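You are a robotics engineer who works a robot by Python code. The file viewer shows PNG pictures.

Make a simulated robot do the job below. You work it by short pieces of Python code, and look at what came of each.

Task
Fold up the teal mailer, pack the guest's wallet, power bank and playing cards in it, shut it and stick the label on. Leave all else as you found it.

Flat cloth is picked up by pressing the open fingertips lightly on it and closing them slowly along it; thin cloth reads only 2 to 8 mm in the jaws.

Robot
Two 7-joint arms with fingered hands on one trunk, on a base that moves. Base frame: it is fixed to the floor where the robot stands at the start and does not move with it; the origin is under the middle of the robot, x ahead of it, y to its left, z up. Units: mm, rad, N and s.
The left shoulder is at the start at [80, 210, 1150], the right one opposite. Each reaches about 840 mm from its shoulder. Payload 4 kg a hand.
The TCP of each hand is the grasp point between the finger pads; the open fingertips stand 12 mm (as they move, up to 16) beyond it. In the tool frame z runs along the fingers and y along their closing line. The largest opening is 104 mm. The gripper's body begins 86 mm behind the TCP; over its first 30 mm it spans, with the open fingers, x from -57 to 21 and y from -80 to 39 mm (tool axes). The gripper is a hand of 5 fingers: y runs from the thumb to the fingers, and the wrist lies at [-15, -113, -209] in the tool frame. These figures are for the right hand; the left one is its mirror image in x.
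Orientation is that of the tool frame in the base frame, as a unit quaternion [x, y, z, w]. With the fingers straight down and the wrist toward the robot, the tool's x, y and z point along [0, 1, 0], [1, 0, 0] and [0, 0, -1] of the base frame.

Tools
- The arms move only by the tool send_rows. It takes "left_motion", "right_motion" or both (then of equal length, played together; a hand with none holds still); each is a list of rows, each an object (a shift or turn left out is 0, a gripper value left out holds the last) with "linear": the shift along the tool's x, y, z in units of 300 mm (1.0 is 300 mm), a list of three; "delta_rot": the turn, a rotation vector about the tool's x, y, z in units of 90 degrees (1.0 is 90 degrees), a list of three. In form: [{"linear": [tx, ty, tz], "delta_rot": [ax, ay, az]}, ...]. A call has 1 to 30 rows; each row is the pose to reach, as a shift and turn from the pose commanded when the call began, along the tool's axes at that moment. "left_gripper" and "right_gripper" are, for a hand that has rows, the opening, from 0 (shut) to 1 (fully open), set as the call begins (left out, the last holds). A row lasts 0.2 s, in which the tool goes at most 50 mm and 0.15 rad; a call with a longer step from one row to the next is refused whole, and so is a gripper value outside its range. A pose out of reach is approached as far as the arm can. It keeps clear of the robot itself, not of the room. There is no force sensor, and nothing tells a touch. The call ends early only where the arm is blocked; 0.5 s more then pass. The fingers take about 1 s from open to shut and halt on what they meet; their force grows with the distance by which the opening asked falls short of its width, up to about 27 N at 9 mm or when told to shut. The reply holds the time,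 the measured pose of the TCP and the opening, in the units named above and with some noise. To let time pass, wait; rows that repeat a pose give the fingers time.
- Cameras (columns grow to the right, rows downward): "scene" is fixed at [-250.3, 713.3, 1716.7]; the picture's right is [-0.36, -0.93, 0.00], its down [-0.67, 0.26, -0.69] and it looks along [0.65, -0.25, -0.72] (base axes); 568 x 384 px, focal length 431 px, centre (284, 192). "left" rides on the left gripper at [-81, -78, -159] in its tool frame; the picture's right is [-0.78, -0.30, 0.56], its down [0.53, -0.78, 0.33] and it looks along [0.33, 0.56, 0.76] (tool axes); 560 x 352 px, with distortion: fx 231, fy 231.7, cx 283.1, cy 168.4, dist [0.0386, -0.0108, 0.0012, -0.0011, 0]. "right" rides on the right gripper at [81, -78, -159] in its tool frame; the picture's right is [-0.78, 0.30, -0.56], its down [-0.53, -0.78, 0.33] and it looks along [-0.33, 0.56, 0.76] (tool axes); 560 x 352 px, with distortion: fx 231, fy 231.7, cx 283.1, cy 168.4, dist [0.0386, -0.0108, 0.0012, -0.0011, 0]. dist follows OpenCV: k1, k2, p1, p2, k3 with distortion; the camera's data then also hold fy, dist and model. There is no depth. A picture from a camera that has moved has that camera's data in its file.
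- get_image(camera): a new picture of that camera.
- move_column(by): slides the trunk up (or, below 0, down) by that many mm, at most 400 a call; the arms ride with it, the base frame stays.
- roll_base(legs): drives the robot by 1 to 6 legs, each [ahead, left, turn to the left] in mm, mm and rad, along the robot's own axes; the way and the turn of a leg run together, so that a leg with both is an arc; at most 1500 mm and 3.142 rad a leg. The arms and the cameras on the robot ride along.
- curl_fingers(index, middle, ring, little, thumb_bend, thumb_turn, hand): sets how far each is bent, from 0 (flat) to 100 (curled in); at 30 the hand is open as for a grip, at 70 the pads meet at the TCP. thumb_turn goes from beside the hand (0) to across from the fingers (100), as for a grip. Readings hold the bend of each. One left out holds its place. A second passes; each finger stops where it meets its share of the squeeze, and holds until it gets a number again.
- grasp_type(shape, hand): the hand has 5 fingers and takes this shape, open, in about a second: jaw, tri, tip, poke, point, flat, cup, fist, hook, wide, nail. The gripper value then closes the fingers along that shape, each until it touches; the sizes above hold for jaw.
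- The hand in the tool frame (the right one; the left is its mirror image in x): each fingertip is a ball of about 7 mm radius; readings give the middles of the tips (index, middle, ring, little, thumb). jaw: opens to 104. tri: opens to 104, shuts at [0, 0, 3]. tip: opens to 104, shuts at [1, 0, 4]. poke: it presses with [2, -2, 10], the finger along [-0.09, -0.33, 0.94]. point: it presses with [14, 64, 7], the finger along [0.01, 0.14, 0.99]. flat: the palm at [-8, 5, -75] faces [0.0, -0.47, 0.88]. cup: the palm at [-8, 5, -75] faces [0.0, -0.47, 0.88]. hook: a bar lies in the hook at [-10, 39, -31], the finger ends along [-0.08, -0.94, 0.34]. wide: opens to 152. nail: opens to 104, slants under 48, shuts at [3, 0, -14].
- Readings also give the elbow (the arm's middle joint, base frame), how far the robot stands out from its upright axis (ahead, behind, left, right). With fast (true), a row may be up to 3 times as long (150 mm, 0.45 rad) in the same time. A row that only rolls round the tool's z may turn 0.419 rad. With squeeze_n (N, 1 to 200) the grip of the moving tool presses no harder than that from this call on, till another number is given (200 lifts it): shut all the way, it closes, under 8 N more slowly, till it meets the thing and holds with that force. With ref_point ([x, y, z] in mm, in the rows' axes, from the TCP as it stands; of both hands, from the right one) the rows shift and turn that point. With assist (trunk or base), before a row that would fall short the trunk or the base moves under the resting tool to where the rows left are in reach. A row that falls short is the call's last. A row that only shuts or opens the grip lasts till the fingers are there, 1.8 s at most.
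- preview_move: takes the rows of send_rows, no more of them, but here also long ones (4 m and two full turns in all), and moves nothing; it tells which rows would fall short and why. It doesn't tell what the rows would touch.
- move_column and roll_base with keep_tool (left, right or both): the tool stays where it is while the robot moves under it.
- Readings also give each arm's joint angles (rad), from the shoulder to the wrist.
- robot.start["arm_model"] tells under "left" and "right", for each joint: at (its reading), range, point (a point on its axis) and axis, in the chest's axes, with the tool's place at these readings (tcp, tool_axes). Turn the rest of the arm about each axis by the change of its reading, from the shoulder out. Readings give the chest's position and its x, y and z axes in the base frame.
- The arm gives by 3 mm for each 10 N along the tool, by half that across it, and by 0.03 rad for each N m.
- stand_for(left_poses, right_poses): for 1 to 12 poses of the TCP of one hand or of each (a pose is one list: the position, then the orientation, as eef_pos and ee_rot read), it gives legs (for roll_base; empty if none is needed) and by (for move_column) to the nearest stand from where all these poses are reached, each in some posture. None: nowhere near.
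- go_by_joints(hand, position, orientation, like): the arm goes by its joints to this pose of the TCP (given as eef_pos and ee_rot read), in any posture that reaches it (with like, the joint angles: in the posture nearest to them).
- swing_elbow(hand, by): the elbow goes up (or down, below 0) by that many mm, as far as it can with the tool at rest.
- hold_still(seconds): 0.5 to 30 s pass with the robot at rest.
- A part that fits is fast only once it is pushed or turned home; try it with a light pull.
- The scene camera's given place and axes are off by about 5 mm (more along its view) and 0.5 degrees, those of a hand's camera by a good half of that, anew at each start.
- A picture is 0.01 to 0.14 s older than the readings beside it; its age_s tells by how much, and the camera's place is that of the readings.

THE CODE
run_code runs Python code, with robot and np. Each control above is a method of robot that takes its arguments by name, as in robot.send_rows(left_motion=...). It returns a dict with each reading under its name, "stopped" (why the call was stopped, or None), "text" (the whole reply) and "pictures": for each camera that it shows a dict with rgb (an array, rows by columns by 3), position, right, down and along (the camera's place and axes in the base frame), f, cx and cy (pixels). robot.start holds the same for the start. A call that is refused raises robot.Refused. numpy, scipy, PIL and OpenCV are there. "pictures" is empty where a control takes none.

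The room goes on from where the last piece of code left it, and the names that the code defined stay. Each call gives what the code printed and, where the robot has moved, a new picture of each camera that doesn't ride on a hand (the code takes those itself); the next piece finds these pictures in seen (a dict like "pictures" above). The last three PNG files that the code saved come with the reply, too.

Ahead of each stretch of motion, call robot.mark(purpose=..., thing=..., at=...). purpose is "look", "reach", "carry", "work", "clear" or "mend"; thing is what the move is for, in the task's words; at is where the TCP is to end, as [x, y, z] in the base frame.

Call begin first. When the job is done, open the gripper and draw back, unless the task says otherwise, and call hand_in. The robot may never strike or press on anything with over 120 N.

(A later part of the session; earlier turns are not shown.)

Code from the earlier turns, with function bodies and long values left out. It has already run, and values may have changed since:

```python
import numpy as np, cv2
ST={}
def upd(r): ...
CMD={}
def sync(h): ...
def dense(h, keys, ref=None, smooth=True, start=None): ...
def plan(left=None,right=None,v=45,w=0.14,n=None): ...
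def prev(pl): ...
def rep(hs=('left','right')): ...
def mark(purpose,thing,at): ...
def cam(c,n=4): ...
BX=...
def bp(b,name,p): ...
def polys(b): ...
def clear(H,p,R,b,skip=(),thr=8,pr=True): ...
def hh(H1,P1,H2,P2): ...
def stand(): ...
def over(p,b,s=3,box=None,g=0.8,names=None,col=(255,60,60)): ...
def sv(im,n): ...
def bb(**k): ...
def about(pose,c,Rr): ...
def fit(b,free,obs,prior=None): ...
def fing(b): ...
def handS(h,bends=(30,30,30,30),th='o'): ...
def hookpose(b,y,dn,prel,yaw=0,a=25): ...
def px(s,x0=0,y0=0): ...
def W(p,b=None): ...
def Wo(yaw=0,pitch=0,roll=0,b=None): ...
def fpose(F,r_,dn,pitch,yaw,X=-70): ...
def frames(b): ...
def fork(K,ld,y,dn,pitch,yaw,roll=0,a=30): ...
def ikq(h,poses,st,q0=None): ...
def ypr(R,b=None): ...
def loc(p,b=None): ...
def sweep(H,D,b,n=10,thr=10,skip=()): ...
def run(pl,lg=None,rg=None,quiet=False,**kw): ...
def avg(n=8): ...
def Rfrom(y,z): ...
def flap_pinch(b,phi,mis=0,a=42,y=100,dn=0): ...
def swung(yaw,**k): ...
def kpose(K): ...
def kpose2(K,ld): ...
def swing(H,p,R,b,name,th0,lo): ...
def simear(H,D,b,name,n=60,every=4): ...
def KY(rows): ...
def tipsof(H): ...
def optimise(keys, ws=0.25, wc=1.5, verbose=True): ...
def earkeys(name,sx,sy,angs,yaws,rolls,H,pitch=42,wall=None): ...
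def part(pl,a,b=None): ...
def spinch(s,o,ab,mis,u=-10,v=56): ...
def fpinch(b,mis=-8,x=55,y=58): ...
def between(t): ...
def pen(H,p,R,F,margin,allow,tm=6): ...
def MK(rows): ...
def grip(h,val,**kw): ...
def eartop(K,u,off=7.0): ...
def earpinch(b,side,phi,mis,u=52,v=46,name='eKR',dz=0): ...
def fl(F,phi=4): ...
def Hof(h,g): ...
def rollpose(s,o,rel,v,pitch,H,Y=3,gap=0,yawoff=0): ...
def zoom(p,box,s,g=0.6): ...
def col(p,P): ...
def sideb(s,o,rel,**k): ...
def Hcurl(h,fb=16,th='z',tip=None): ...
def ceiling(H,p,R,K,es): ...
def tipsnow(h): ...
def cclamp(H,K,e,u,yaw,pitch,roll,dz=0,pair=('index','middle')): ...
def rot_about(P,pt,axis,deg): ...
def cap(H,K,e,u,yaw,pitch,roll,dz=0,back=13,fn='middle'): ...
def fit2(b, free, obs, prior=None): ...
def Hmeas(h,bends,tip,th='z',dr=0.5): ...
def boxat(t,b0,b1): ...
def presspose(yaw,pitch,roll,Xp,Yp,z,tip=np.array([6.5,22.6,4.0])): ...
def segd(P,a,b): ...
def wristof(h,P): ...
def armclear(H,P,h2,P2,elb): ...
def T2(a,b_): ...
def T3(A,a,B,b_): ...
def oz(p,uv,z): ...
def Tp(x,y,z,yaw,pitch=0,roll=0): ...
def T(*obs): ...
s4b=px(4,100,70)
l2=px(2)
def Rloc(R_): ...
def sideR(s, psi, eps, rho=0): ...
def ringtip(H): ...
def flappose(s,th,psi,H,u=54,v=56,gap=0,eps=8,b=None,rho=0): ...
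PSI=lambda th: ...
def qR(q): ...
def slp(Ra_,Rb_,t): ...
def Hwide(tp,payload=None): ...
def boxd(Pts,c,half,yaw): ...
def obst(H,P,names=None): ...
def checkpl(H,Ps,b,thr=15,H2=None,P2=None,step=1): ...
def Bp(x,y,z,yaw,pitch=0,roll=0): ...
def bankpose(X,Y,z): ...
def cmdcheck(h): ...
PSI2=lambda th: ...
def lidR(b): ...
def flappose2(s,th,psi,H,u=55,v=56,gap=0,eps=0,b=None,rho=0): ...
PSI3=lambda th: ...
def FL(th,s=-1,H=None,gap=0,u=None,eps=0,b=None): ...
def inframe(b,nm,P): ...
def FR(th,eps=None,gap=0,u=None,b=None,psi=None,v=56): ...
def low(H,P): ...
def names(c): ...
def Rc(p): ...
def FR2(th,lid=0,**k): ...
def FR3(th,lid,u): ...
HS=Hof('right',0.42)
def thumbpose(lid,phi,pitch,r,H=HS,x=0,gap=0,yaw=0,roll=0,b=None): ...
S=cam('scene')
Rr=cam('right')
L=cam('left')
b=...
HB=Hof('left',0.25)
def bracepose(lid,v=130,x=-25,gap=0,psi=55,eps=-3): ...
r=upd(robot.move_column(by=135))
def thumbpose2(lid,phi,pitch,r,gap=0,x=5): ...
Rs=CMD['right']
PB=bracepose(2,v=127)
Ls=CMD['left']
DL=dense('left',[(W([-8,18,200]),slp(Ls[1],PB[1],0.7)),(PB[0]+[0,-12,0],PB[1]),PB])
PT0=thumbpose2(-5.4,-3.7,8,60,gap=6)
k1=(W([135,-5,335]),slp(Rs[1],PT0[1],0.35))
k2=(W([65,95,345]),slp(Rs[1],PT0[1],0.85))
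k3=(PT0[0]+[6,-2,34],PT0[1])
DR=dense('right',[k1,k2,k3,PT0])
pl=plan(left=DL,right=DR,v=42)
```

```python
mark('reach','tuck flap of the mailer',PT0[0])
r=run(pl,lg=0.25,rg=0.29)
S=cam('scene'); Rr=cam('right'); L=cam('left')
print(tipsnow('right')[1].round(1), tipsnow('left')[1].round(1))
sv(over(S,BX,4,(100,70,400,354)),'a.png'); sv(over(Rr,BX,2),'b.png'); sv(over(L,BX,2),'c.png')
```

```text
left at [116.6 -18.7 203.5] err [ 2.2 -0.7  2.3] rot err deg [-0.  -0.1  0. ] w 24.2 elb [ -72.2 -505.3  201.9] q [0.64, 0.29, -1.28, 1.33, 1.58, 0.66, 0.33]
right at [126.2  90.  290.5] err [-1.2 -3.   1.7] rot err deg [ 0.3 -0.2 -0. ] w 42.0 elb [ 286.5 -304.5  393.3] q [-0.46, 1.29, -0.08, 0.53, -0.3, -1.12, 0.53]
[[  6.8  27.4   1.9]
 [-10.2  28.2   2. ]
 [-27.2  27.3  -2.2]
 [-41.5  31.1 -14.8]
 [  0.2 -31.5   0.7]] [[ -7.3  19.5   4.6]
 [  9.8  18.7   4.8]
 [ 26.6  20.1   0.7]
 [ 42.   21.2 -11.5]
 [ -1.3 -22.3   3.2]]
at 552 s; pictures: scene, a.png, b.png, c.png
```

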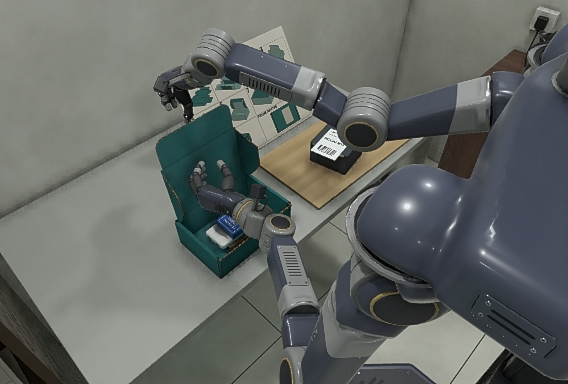

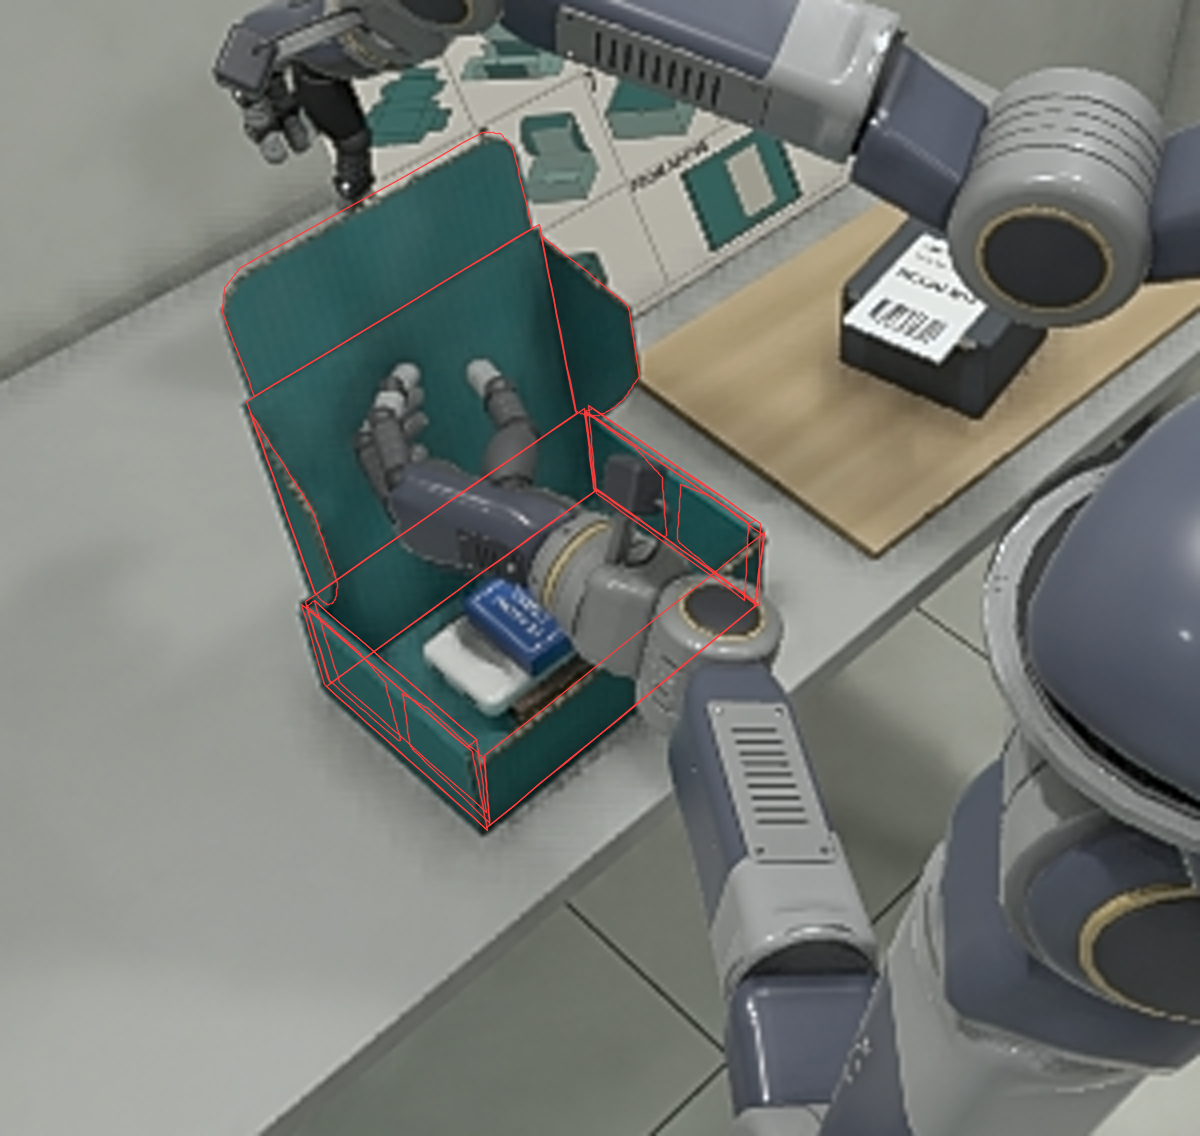

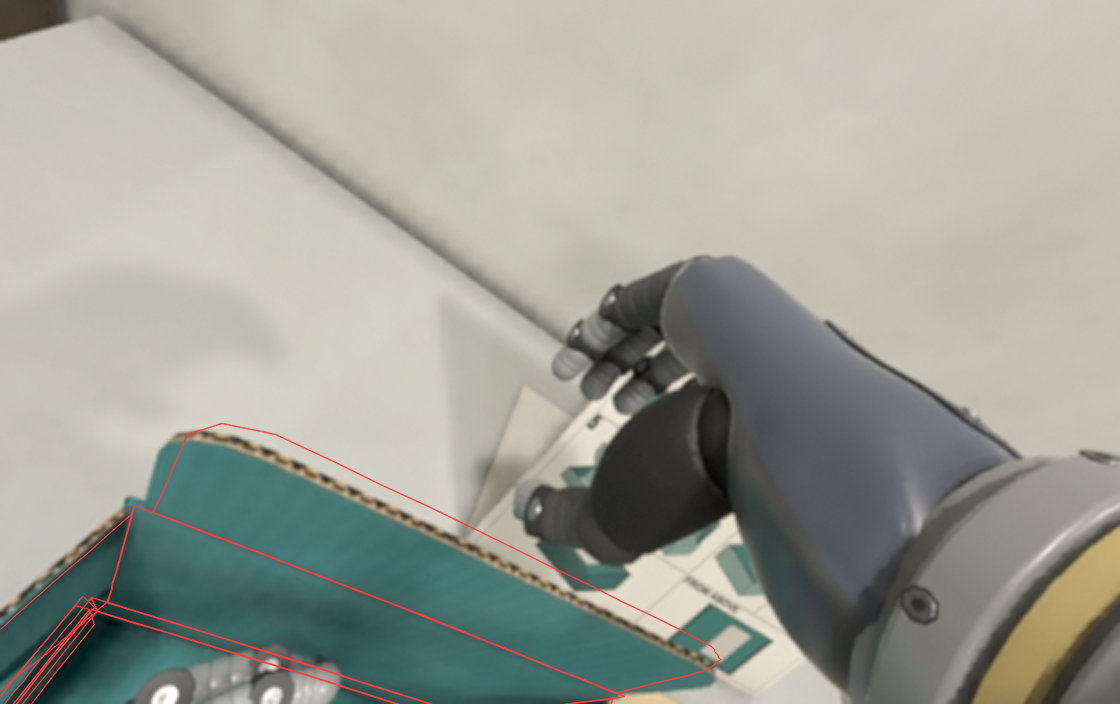

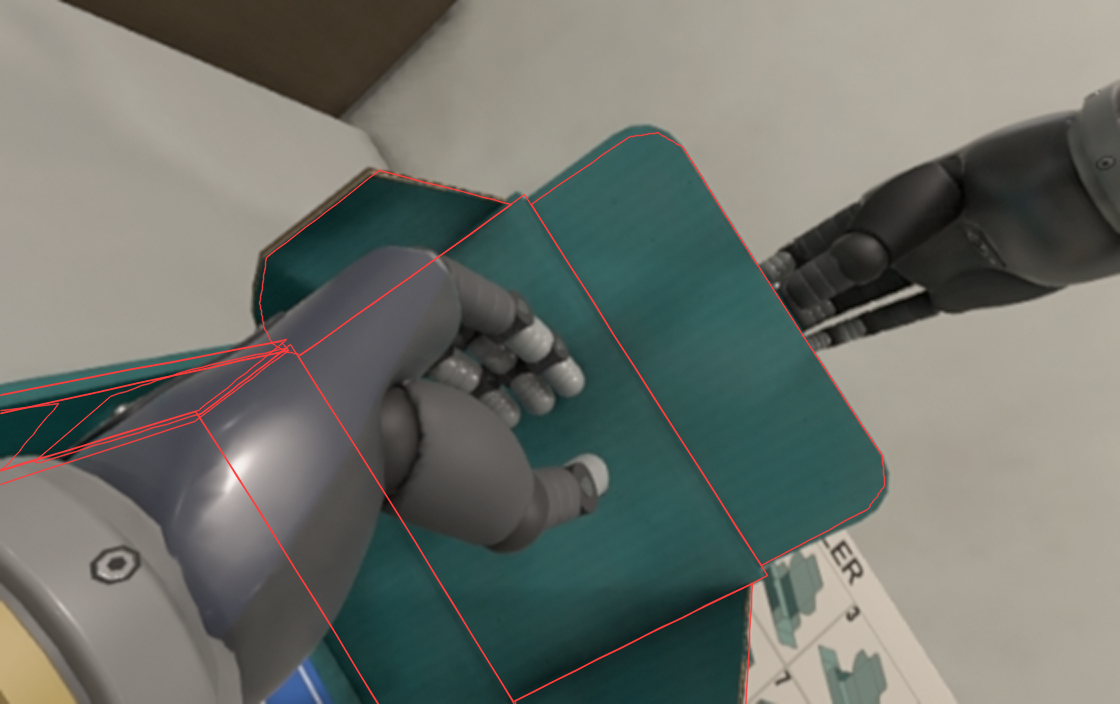

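```python
BX['tuck']=0
HS=Hwide(tipsnow('right')[1]); print({k:v.round(1).tolist() for k,v in tipsof(HS).items()})
seq=[(-2,0,6,57),(2,6,4,57),(2,20,2,56),(2,35,0,55),(2,52,-2,54),(2,70,-4,53)]
def thumbpose2(lid,phi,pitch,r,gap=0,x=5):
    P,bt=thumbpose(lid,phi,pitch,r,H=HS,x=x); F_=frames(bt)['tuck']
    m=np.array([n_.startswith('thumb') or n_=='thenar' for n_ in HS[1]]); Ht=(HS[0][m],HS[1][m])
    for it in range(6):
        d=clear(Ht,P[0],P[1],bt,pr=False)['tuck'][0]; P=(P[0]-F_[:3,2]*(gap-d),P[1])
    return P
keys=[thumbpose2(*a) for a in seq]
for a,P in zip(seq,keys): print(a,loc(P[0]).round(0),clear(HS,*P,bb(lid=a[0],tuck=a[1]),thr=20),hh(HS,P,HB,CMD['left']))
pl=plan(right=dense('right',keys),v=13); print(len(pl['right'])); prev(pl)
mark('work','tuck flap of the mailer',keys[-1][0])
r=run(pl); rep(['left'])
S=cam('scene'); Rr=cam('right'); L=cam('left')
b=bb(lid=2,tuck=70)
sv(over(S,b,4,(100,70,400,354)),'a.png'); sv(over(Rr,b,2),'b.png'); sv(over(L,b,2),'c.png')
```

```text
{'index': [6.8, 27.4, 1.9, 7.5], 'middle': [-10.2, 28.2, 2.0, 7.5], 'ring': [-27.2, 27.3, -2.2, 7.5], 'little': [-41.5, 31.1, -14.8, 7.5], 'thumb': [0.2, -31.5, 0.7, 8.0]}
(-2, 0, 6, 57) [  5. 139. 289.] tuck:-0(thumb2) (76, np.str_('thumb3'), np.str_('index3'))
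(2, 6, 4, 57) [  5. 115. 290.] tuck:-0(thumb3) (71, np.str_('thumb3'), np.str_('index3'))
(2, 20, 2, 56) [  5.  98. 287.] tuck:0(thumb3) (68, np.str_('thumb3'), np.str_('index3'))
(2, 35, 0, 55) [  5.  85. 280.] tuck:0(thumb3) (63, np.str_('thumb3'), np.str_('thumb3'))
(2, 52, -2, 54) [  5.  72. 269.] tuck:0(thumb3) (52, np.str_('thumb3'), np.str_('thumb3'))
(2, 70, -4, 53) [  5.  62. 254.] lid:16(index3) tuck:-0(thumb3) (38, np.str_('thumb3'), np.str_('thumb3'))
11
preview 11 rows: every row is in reach
right fingertips at the last pose, as now bent (base frame): [[525.0, 615.0, 1091.0], [533.0, 600.0, 1091.0], [540.0, 585.0, 1095.0], [550.0, 574.0, 1107.0], [475.0, 584.0, 1096.0]]
right at [130.4 -11.1 257.7] err [ 0.6 -1.6  3.5] rot err deg [0.2 0.2 0. ] w 44.0 elb [ 285.2 -334.9  331.4] q [-0.51, 1.06, -0.04, 0.95, -0.24, -1.5, 0.48]
left at [116.4 -20.5 200.9] err [ 2.1 -2.5 -0.3] rot err deg [-0.1 -0.  -0.2] w 25.3 elb [ -73.2 -506.4  201.1] q [0.65, 0.28, -1.28, 1.33, 1.58, 0.66, 0.33]
at 556 s; pictures: scene, a.png, b.png, c.png
```

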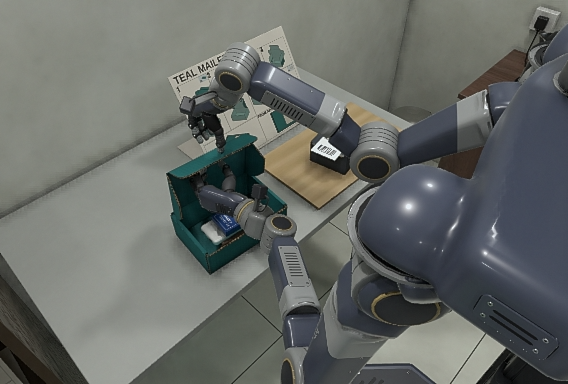

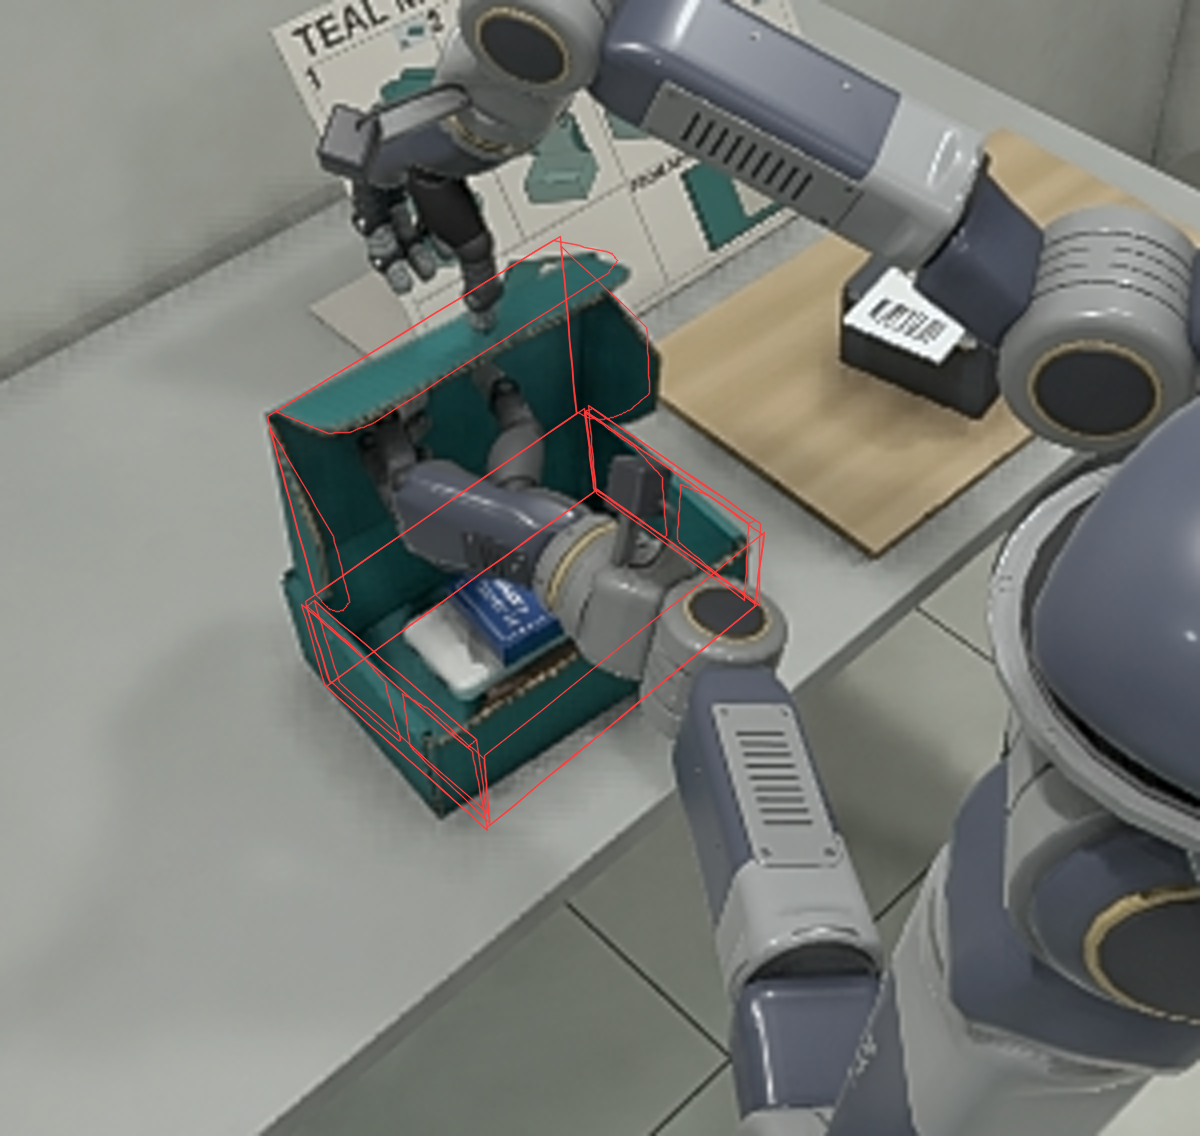

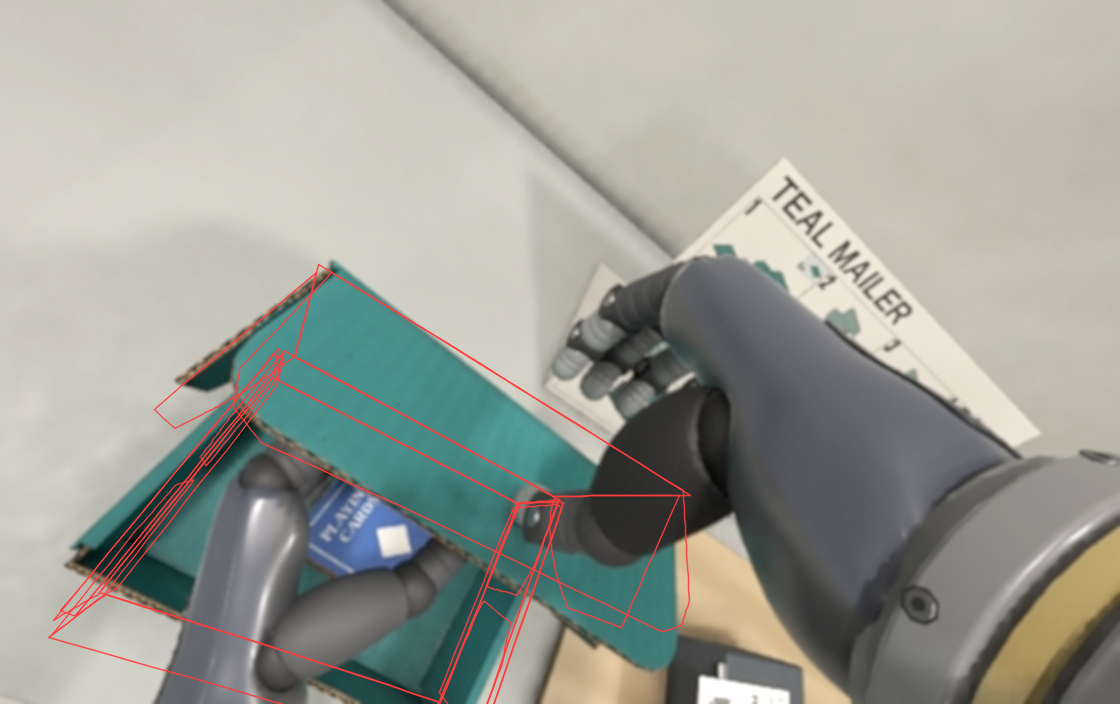

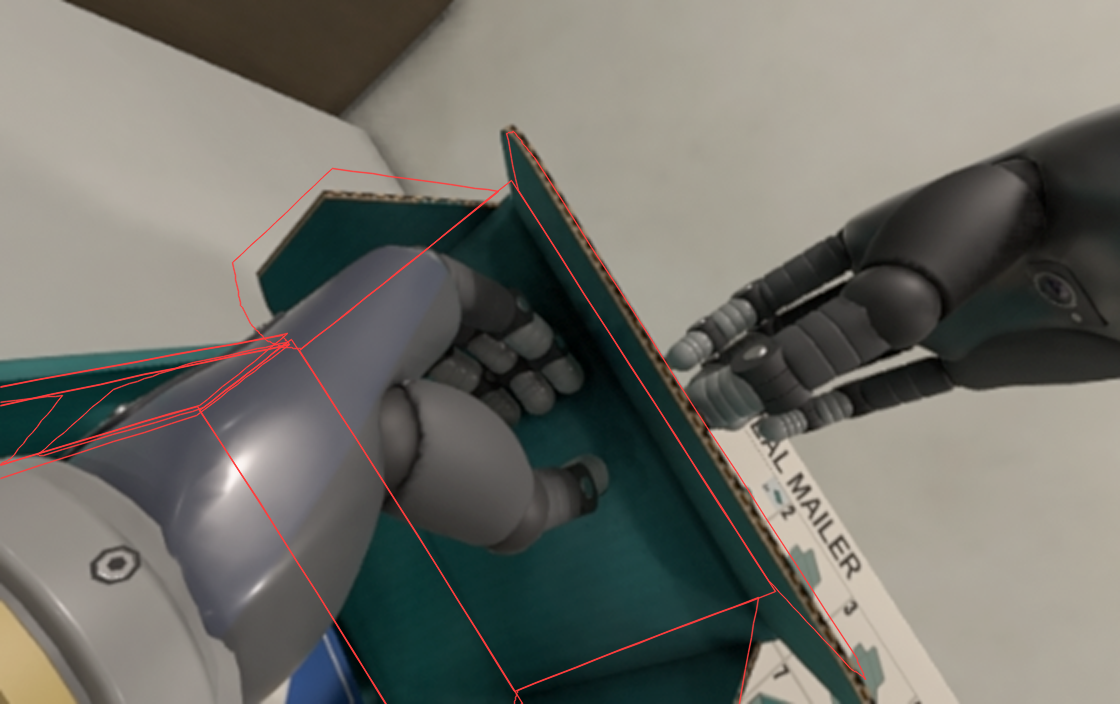

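```python
obs=[(S,'floor',(-118,-76.5),s4b(442,818)),(S,'oL',(76.5,79.5),s4b(284,576)),(S,'lid',(-107.5,149),s4b(266,413)),(S,'dR',(70,117),s4b(659,356)),(S,'dR',(70,63),s4b(656,408)),
(Rr,'lid',(-107.5,149),l2(333,262)),(Rr,'dL',(-70,117),l2(177,381)),(Rr,'oL',(-76.5,79.5),l2(71,548)),(L,'dL',(-70,117),l2(324,193)),(L,'dL',(-70,63),l2(258,273)),(L,'tuck',(-84,73),l2(516,128)),(Rr,'tuck',(84,73),l2(648,668)),(S,'tuck',(-84,73),s4b(327,430))]
b=fit(bb(lid=8,tuck=62,y=-50,yaw=-8),['x','y','yaw','lid','tuck','dL','dR'],obs)
sv(over(S,b,4,(100,70,400,354)),'a.png'); sv(over(Rr,b,2),'b.png'); sv(over(L,b,2),'c.png')
```

```text
{'x': 119.5, 'y': -59.3, 'yaw': -5.1, 'lid': 9.6, 'tuck': 58.7, 'dL': 81.6, 'dR': 84.7} rms 2.59
at 556 s; pictures: a.png, b.png, c.png
```

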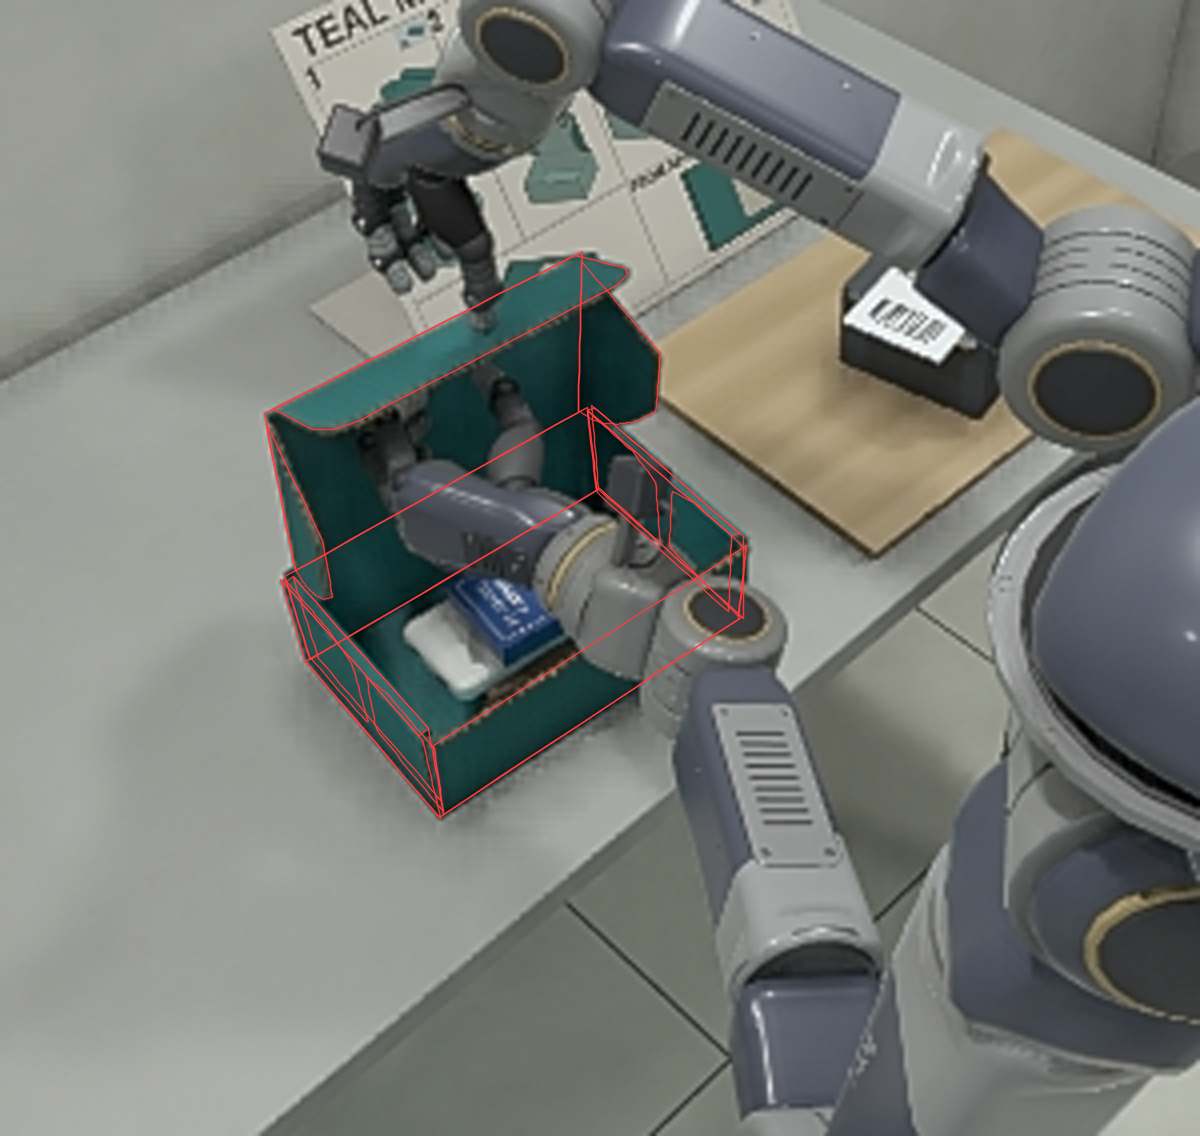

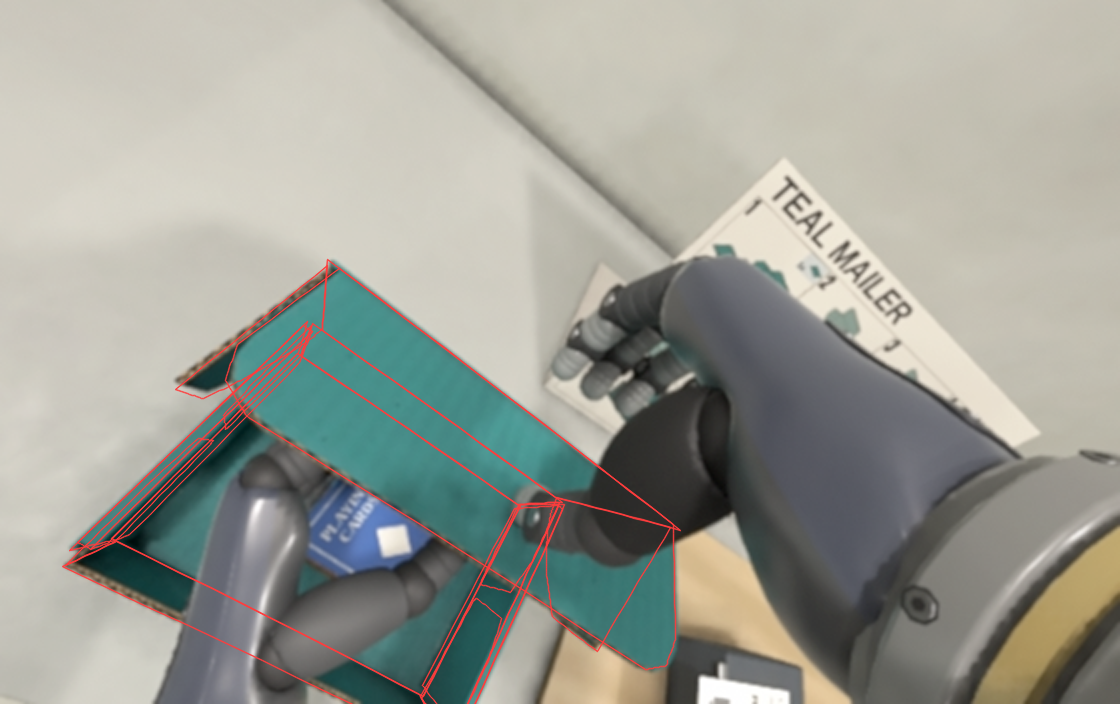

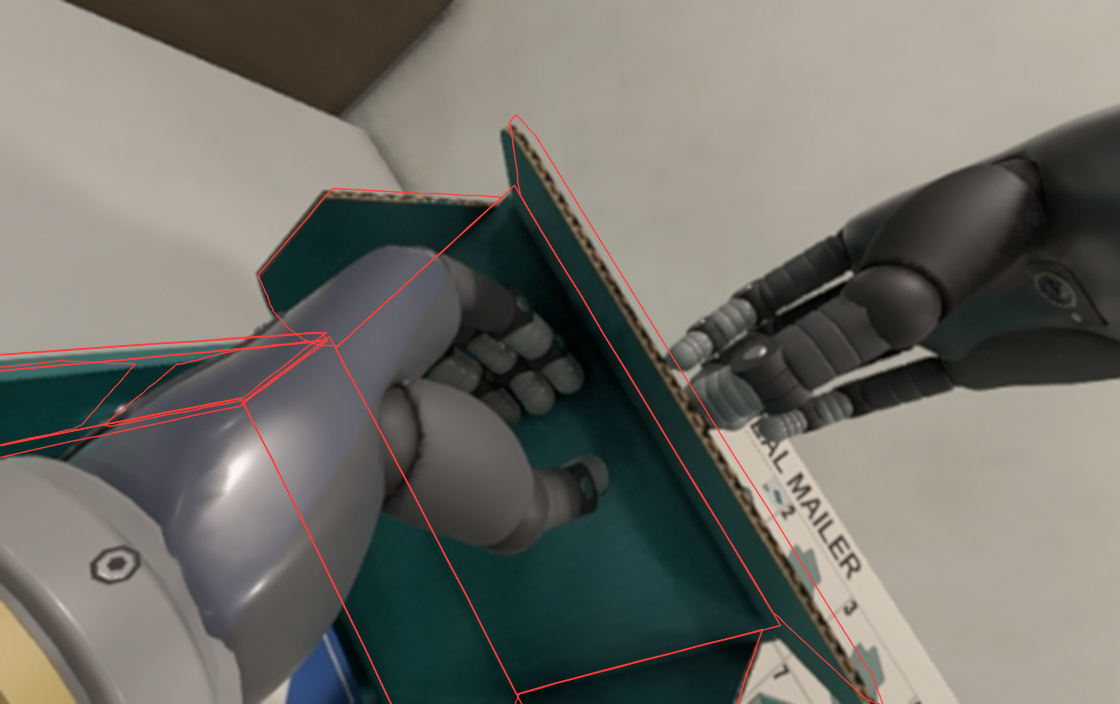

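```python
BX.update(b); BX.update(dL=79,dR=86)
HS=Hwide(tipsnow('right')[1]); print({k:v.round(1).tolist() for k,v in tipsof(HS).items()})
from scipy.optimize import brentq
mF=np.array([n_[:-1] in('index','middle','ring','little') for n_ in HS[1]]); HSf=(HS[0][mF],HS[1][mF])
def straddle(lid,phi,r,fg=0,x=-4):
    bt=bb(lid=lid,tuck=phi)
    def g(pitch):
        P=thumbpose2(lid,phi,pitch,r,x=x); q=inframe(bt,'lid',P[0]+HSf[0][:,:3]@P[1].T); m=q[:,1]<152
        m=m if m.any() else q[:,1]<=q[:,1].min()
        return (-q[m,2]-HSf[0][m,3]-0.9).min()-fg
    ps=np.arange(-25,50,1.0); gs=np.array([g(p) for p in ps]); i=np.where((gs[:-1]>0)&(gs[1:]<=0))[0]
    pitch=brentq(g,ps[i[-1]],ps[i[-1]+1]) if len(i) else ps[np.argmin(np.abs(gs))]
    return thumbpose2(lid,phi,pitch,r,x=x),pitch
print('thumb now',inframe(BX,'tuck',tipsnow('right')[0][4]+[0,-1.6,3.5]).round(1))
for a in [(14,97,49),(22,99,47),(35,100,44),(48,100,41),(58,100,38),(66,100,36),(73,98,33)]:
    P,pt=straddle(*a); bt=bb(lid=a[0],tuck=a[1])
    print(a,round(pt,1),loc(P[0]).round(0),clear(HS,*P,bt,thr=15),inframe(bt,'lid',P[0]+tipsof(HS)['middle'][:3]@P[1].T)[0].round(0),'tip',loc(bp(bt,'tuck',[0,73,0])).round(0))
print(loc(bp(BX,'F',[0,79,0])))
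```

```text
{'index': [6.3, 26.8, 2.6, 7.5], 'middle': [-10.7, 27.6, 2.6, 7.5], 'ring': [-27.2, 27.2, -1.4, 7.5], 'little': [-41.5, 30.7, -13.7, 7.5], 'thumb': [-0.7, -33.2, 1.8, 8.0]}
thumb now [[ 10.3  50.6 -11. ]]
(14, 97, 49) 27.5 [ -5.  26. 235.] lid:11(index3) tuck:0(thumb3) [  6. 167.  -9.] tip [  0. -22. 202.]
(22, 99, 47) 41.6 [ -5.   5. 228.] tuck:0(thumb3) [  6. 172.  -9.] tip [  0. -37. 184.]
(35, 100, 44) 7.0 [ -5.  -9. 187.] lid:-0(index3) tuck:0(thumb3) [  6. 123.  -9.] tip [ -0. -56. 155.]
(48, 100, 41) 14.0 [ -5. -28. 164.] lid:-0(index3) tuck:-0(thumb3) [  6. 118.  -9.] tip [  0. -70. 122.]
(58, 100, 38) 19.0 [ -5. -38. 144.] lid:-0(index3) tuck:0(thumb3) [  6. 114.  -9.] tip [ -0. -75.  96.]
(66, 100, 36) 24.0 [ -5. -44. 128.] lid:-0(index3) tuck:-0(thumb3) [  6. 112.  -9.] tip [ -0. -75.  75.]
(73, 98, 33) 27.0 [ -5. -49. 114.] F:9(thumb3) lid:-0(index3) tuck:-0(thumb3) [  6. 110.  -9.] tip [  0. -76.  56.]
[  0.  -84.4  80.1]
at 556 s; pictures: scene
```

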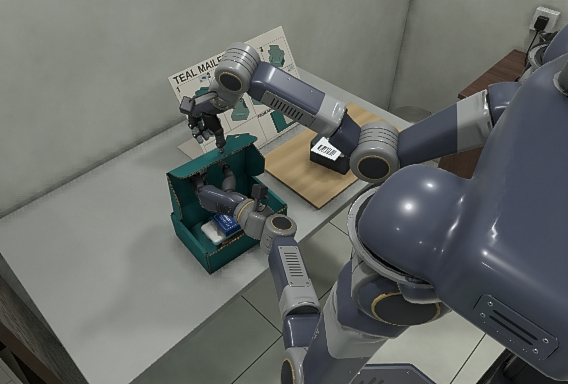

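```python
def straddle(lid,phi,r,fg=0,x=9):
    bt=bb(lid=lid,tuck=phi)
    def g(pitch):
        P=thumbpose2(lid,phi,pitch,r,x=x); q=inframe(bt,'lid',P[0]+HSf[0][:,:3]@P[1].T); m=q[:,1]<152
        m=m if m.any() else q[:,1]<=q[:,1].min()
        return (-q[m,2]-HSf[0][m,3]-0.9).min()-fg
    ps=np.arange(-25,50,2.0); gs=np.array([g(p) for p in ps]); i=np.where((gs[:-1]<0)&(gs[1:]>=0))[0]
    pitch=brentq(g,ps[i[0]],ps[i[0]+1]) if len(i) else ps[np.argmin(np.abs(gs))]
    return thumbpose2(lid,phi,pitch,r,x=x),pitch
for a in [(16,96,49),(24,98,47),(35,100,44)]:
    P,pt=straddle(*a); bt=bb(lid=a[0],tuck=a[1])
    print(a,round(pt,1),loc(P[0]).round(0),clear(HS,*P,bt,thr=15),inframe(bt,'lid',P[0]+tipsof(HS)['middle'][:3]@P[1].T)[0].round(0))
off=np.array([0,1,-2.0])
stA=[(10,66),(11,76),(13,86),(16,94),(20,97)]
kR=[thumbpose2(10,66,-4,51,x=10),thumbpose2(11,76,-3,50.5,x=10),thumbpose2(13,86,-2,50,x=10),thumbpose2(16,94,0,49,x=9),straddle(20,97,48,fg=1)[0]]
kR=[(p+off,R_) for p,R_ in kR]
PLs=(W([-175,-25,135]),sideR(-1,32,8))
Ls=CMD['left']
kL=[(Ls[0]+[2,-45,-18],Ls[1]),(Ls[0]+[-15,-105,-38],slp(Ls[1],PLs[1],0.2)),(W([-120,-72,150]),slp(Ls[1],PLs[1],0.7)),PLs]
n=13
pl={'left':plan(left=dense('left',kL),v=42,n=n)['left']}; n=len(pl['left']); print(n)
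pl['right']=[CMD['right']]*2+plan(right=dense('right',kR),v=14,n=n-2)['right']
zs=[CMD['right'][0][2]]+[p[2] for p,_ in kR]; sA=np.array([(9.6,59)]+stA)
for i,(A,B) in enumerate(zip(pl['right'],pl['left'])):
    bt=bb(lid=np.interp(-A[0][2],-np.array(zs),sA[:,0]),tuck=np.interp(-A[0][2],-np.array(zs),sA[:,1]))
    print(i,round(bt['lid']),round(bt['tuck']),'|',loc(B[0]).round(0),clear(HB,*B,bt,thr=30),'|',hh(HS,A,HB,B)[0])
prev(pl)
```

```text
(16, 96, 49) 0.6 [  8.  26. 218.] lid:-0(index3) tuck:-0(thumb3) [ 19. 138.  -9.]
(24, 98, 47) 2.7 [  8.  10. 206.] lid:-0(index3) tuck:-0(thumb3) [ 19. 130.  -9.]
(35, 100, 44) 6.8 [  8.  -9. 187.] lid:-0(index3) tuck:0(thumb3) [ 19. 122.  -9.]
13
0 10 59 | [ -6.  27. 196.] lid:13(index3) tuck:23(index3) | 43
1 10 59 | [ -4.   9. 188.]  | 52
2 10 60 | [ -2. -16. 179.]  | 61
3 10 63 | [ -5. -41. 172.]  | 73
4 10 68 | [-13. -64. 164.] F:28(little1) | 88
5 11 74 | [-35. -67. 159.] F:25(little1) | 96
6 12 79 | [-62. -69. 156.] F:23(little1) eFL:27(little1) oL:23(little1) sL:22(little1) iL:22(little1) | 109
7 13 84 | [-88. -70. 154.] F:27(little3) eFL:26(little3) oL:23(little3) sL:22(little3) iL:22(little3) | 123
8 14 88 | [-114.  -72.  151.] oL:28(little3) sL:28(little3) | 139
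9 15 92 | [-139.  -66.  146.]  | 153
10 18 95 | [-157.  -48.  141.]  | 161
11 19 97 | [-168.  -34.  137.]  | 167
12 20 97 | [-175.  -25.  135.]  | 171
preview 13 rows: every row is in reach
left fingertips at the last pose, as now bent (base frame): [[391.0, 756.0, 983.0], [388.0, 757.0, 966.0], [383.0, 761.0, 950.0], [373.0, 771.0, 937.0], [362.0, 724.0, 977.0]]
right fingertips at the last pose, as now bent (base frame): [[498.0, 600.0, 1054.0], [504.0, 584.0, 1054.0], [509.0, 568.0, 1058.0], [516.0, 555.0, 1070.0], [443.0, 573.0, 1049.0]]
at 556 s; pictures: scene
```

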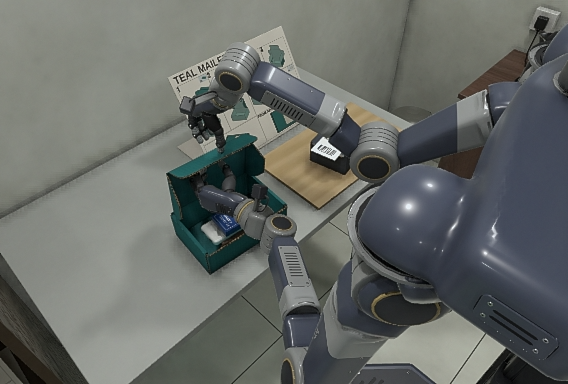

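```python
pLs=plan(left=dense('left',kL),v=42,n=13)['left']
ph=[63,68,72,73,74,76,79,82,85,88,91,93,95,96.3,97]
pR=[]
for f_ in ph:
    ld=np.interp(f_,[59,72,86,94,97],[9.6,10,13,16,20]); pt=np.interp(f_,[59,76,86,94,97],[-4,-3,-2,0,2.5]); r_=np.interp(f_,[59,86,97],[51,50,48])
    P=thumbpose2(ld,f_,pt,r_,x=10); w_=np.clip((f_-59)/25,0,1)
    R_=slp(CMD['right'][1],P[1],w_); tt=tipsof(HS)['thumb'][:3]
    pR.append((P[0]+P[1]@tt-R_@tt+off,R_,ld,f_))
pl={'left':[CMD['left']]*2+pLs,'right':[a[:2] for a in pR]}
for a,B in zip(pR,pl['left']):
    bt=bb(lid=a[2],tuck=a[3]); print(a[3],loc(a[0]).round(0),clear(HS,a[0]-off,a[1],bt,thr=8),'|',clear(HB,*B,bt,thr=22))
prev(pl)
```

```text
63 [  6.  46. 250.] tuck:-0(thumb3) | lid:-2(index3) tuck:12(index3)
68 [  7.  44. 246.] tuck:-0(thumb3) | lid:-2(index3) tuck:12(index3)
72 [  7.  43. 243.] tuck:-0(thumb3) | lid:12(index3) tuck:20(index3)
73 [  8.  42. 242.] lid:7(index3) tuck:0(thumb3) | 
74 [  8.  41. 241.] lid:7(index3) tuck:-0(thumb3) | 
76 [  8.  39. 239.] lid:5(index3) tuck:-0(thumb3) | 
79 [  8.  37. 235.] lid:3(index3) tuck:0(thumb3) | 
82 [  9.  35. 232.] lid:1(index3) tuck:-0(thumb3) | 
85 [  9.  33. 229.] lid:1(index3) tuck:0(thumb3) | sL:22(little1) iL:22(little1)
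88 [  9.  31. 225.] lid:0(index3) tuck:-0(thumb3) | sL:22(little3) iL:22(little3)
91 [  9.  29. 221.] lid:0(index3) tuck:-0(thumb3) | 
93 [  9.  28. 219.] lid:0(index3) tuck:0(thumb3) | 
95 [  9.  24. 215.] lid:0(index3) tuck:0(thumb3) | 
96.3 [  9.  20. 212.] lid:0(index3) tuck:-0(thumb3) | 
97 [  9.  19. 211.] lid:0(index3) tuck:0(thumb3) | 
preview 15 rows: every row is in reach
left fingertips at the last pose, as now bent (base frame): [[391.0, 756.0, 983.0], [388.0, 757.0, 966.0], [383.0, 761.0, 950.0], [373.0, 771.0, 937.0], [362.0, 724.0, 977.0]]
right fingertips at the last pose, as now bent (base frame): [[499.0, 599.0, 1051.0], [504.0, 583.0, 1051.0], [510.0, 567.0, 1055.0], [517.0, 554.0, 1067.0], [443.0, 572.0, 1049.0]]
at 556 s; pictures: scene
```

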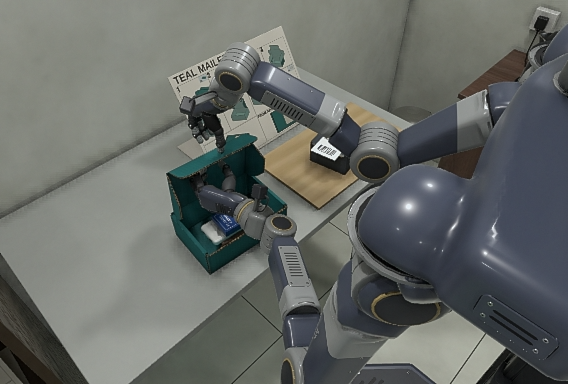

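```python
tp_=tipsnow('right')[1].copy(); tp_[:4,1]+=3; tp_[4,1]-=3; HS=Hwide(tp_); HSf=(HS[0][mF],HS[1][mF])
pR=[]
for f_ in ph:
    ld=np.interp(f_,[59,72,86,94,97],[9.6,10,13,16,20]); pt=np.interp(f_,[59,76,86,94,97],[-4,-3,-2,-1,0]); r_=np.interp(f_,[59,86,97],[51,49.5,47.5])
    P=thumbpose2(ld,f_,pt,r_,x=10); w_=np.clip((f_-59)/25,0,1)
    R_=slp(CMD['right'][1],P[1],w_); tt=tipsof(HS)['thumb'][:3]
    pR.append((P[0]+P[1]@tt-R_@tt+off,R_,ld,f_))
pl={'left':[CMD['left']]*2+pLs,'right':[a[:2] for a in pR]}
print([clear(HS,a[0]-off,a[1],bb(lid=a[2],tuck=a[3]),pr=False)['lid'][0].round(1) for a in pR])
prev(pl)
mark('work','tuck flap and lid of the mailer',pR[-1][0])
r=run(pl,rg=0.33)
S=cam('scene'); Rr=cam('right'); L=cam('left')
b=bb(lid=20,tuck=97)
sv(over(S,b,4,(100,70,400,354)),'a.png'); sv(over(Rr,b,2),'b.png'); sv(over(L,b,2),'c.png')
```

```text
[np.float64(19.3), np.float64(15.4), np.float64(12.7), np.float64(12.0), np.float64(11.3), np.float64(10.0), np.float64(8.5), np.float64(7.6), np.float64(7.0), np.float64(6.6), np.float64(6.4), np.float64(6.4), np.float64(6.1), np.float64(5.8), np.float64(5.6)]
preview 15 rows: every row is in reach
left fingertips at the last pose, as now bent (base frame): [[391.0, 756.0, 983.0], [388.0, 757.0, 966.0], [383.0, 761.0, 950.0], [373.0, 771.0, 937.0], [362.0, 724.0, 977.0]]
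right fingertips at the last pose, as now bent (base frame): [[502.0, 600.0, 1048.0], [507.0, 584.0, 1049.0], [513.0, 568.0, 1053.0], [520.0, 556.0, 1065.0], [447.0, 573.0, 1049.0]]
left at [-55.2 -69.2 137.9] err [ 1.8 -0.6  2.9] rot err deg [ 0.  -0.2  0.1] w 25.2 elb [-179.1 -555.1  245.3] q [-1.71, -0.59, 1.55, 1.15, -0.56, 0.57, 2.56]
right at [130.7 -39.  214. ] err [-0.  -0.9  4.6] rot err deg [-0.4 -0.2  0.1] w 49.5 elb [ 296.4 -369.7  286. ] q [-0.56, 0.88, -0.08, 1.1, -0.35, -1.48, 0.65]
at 559 s; pictures: scene, a.png, b.png, c.png
```

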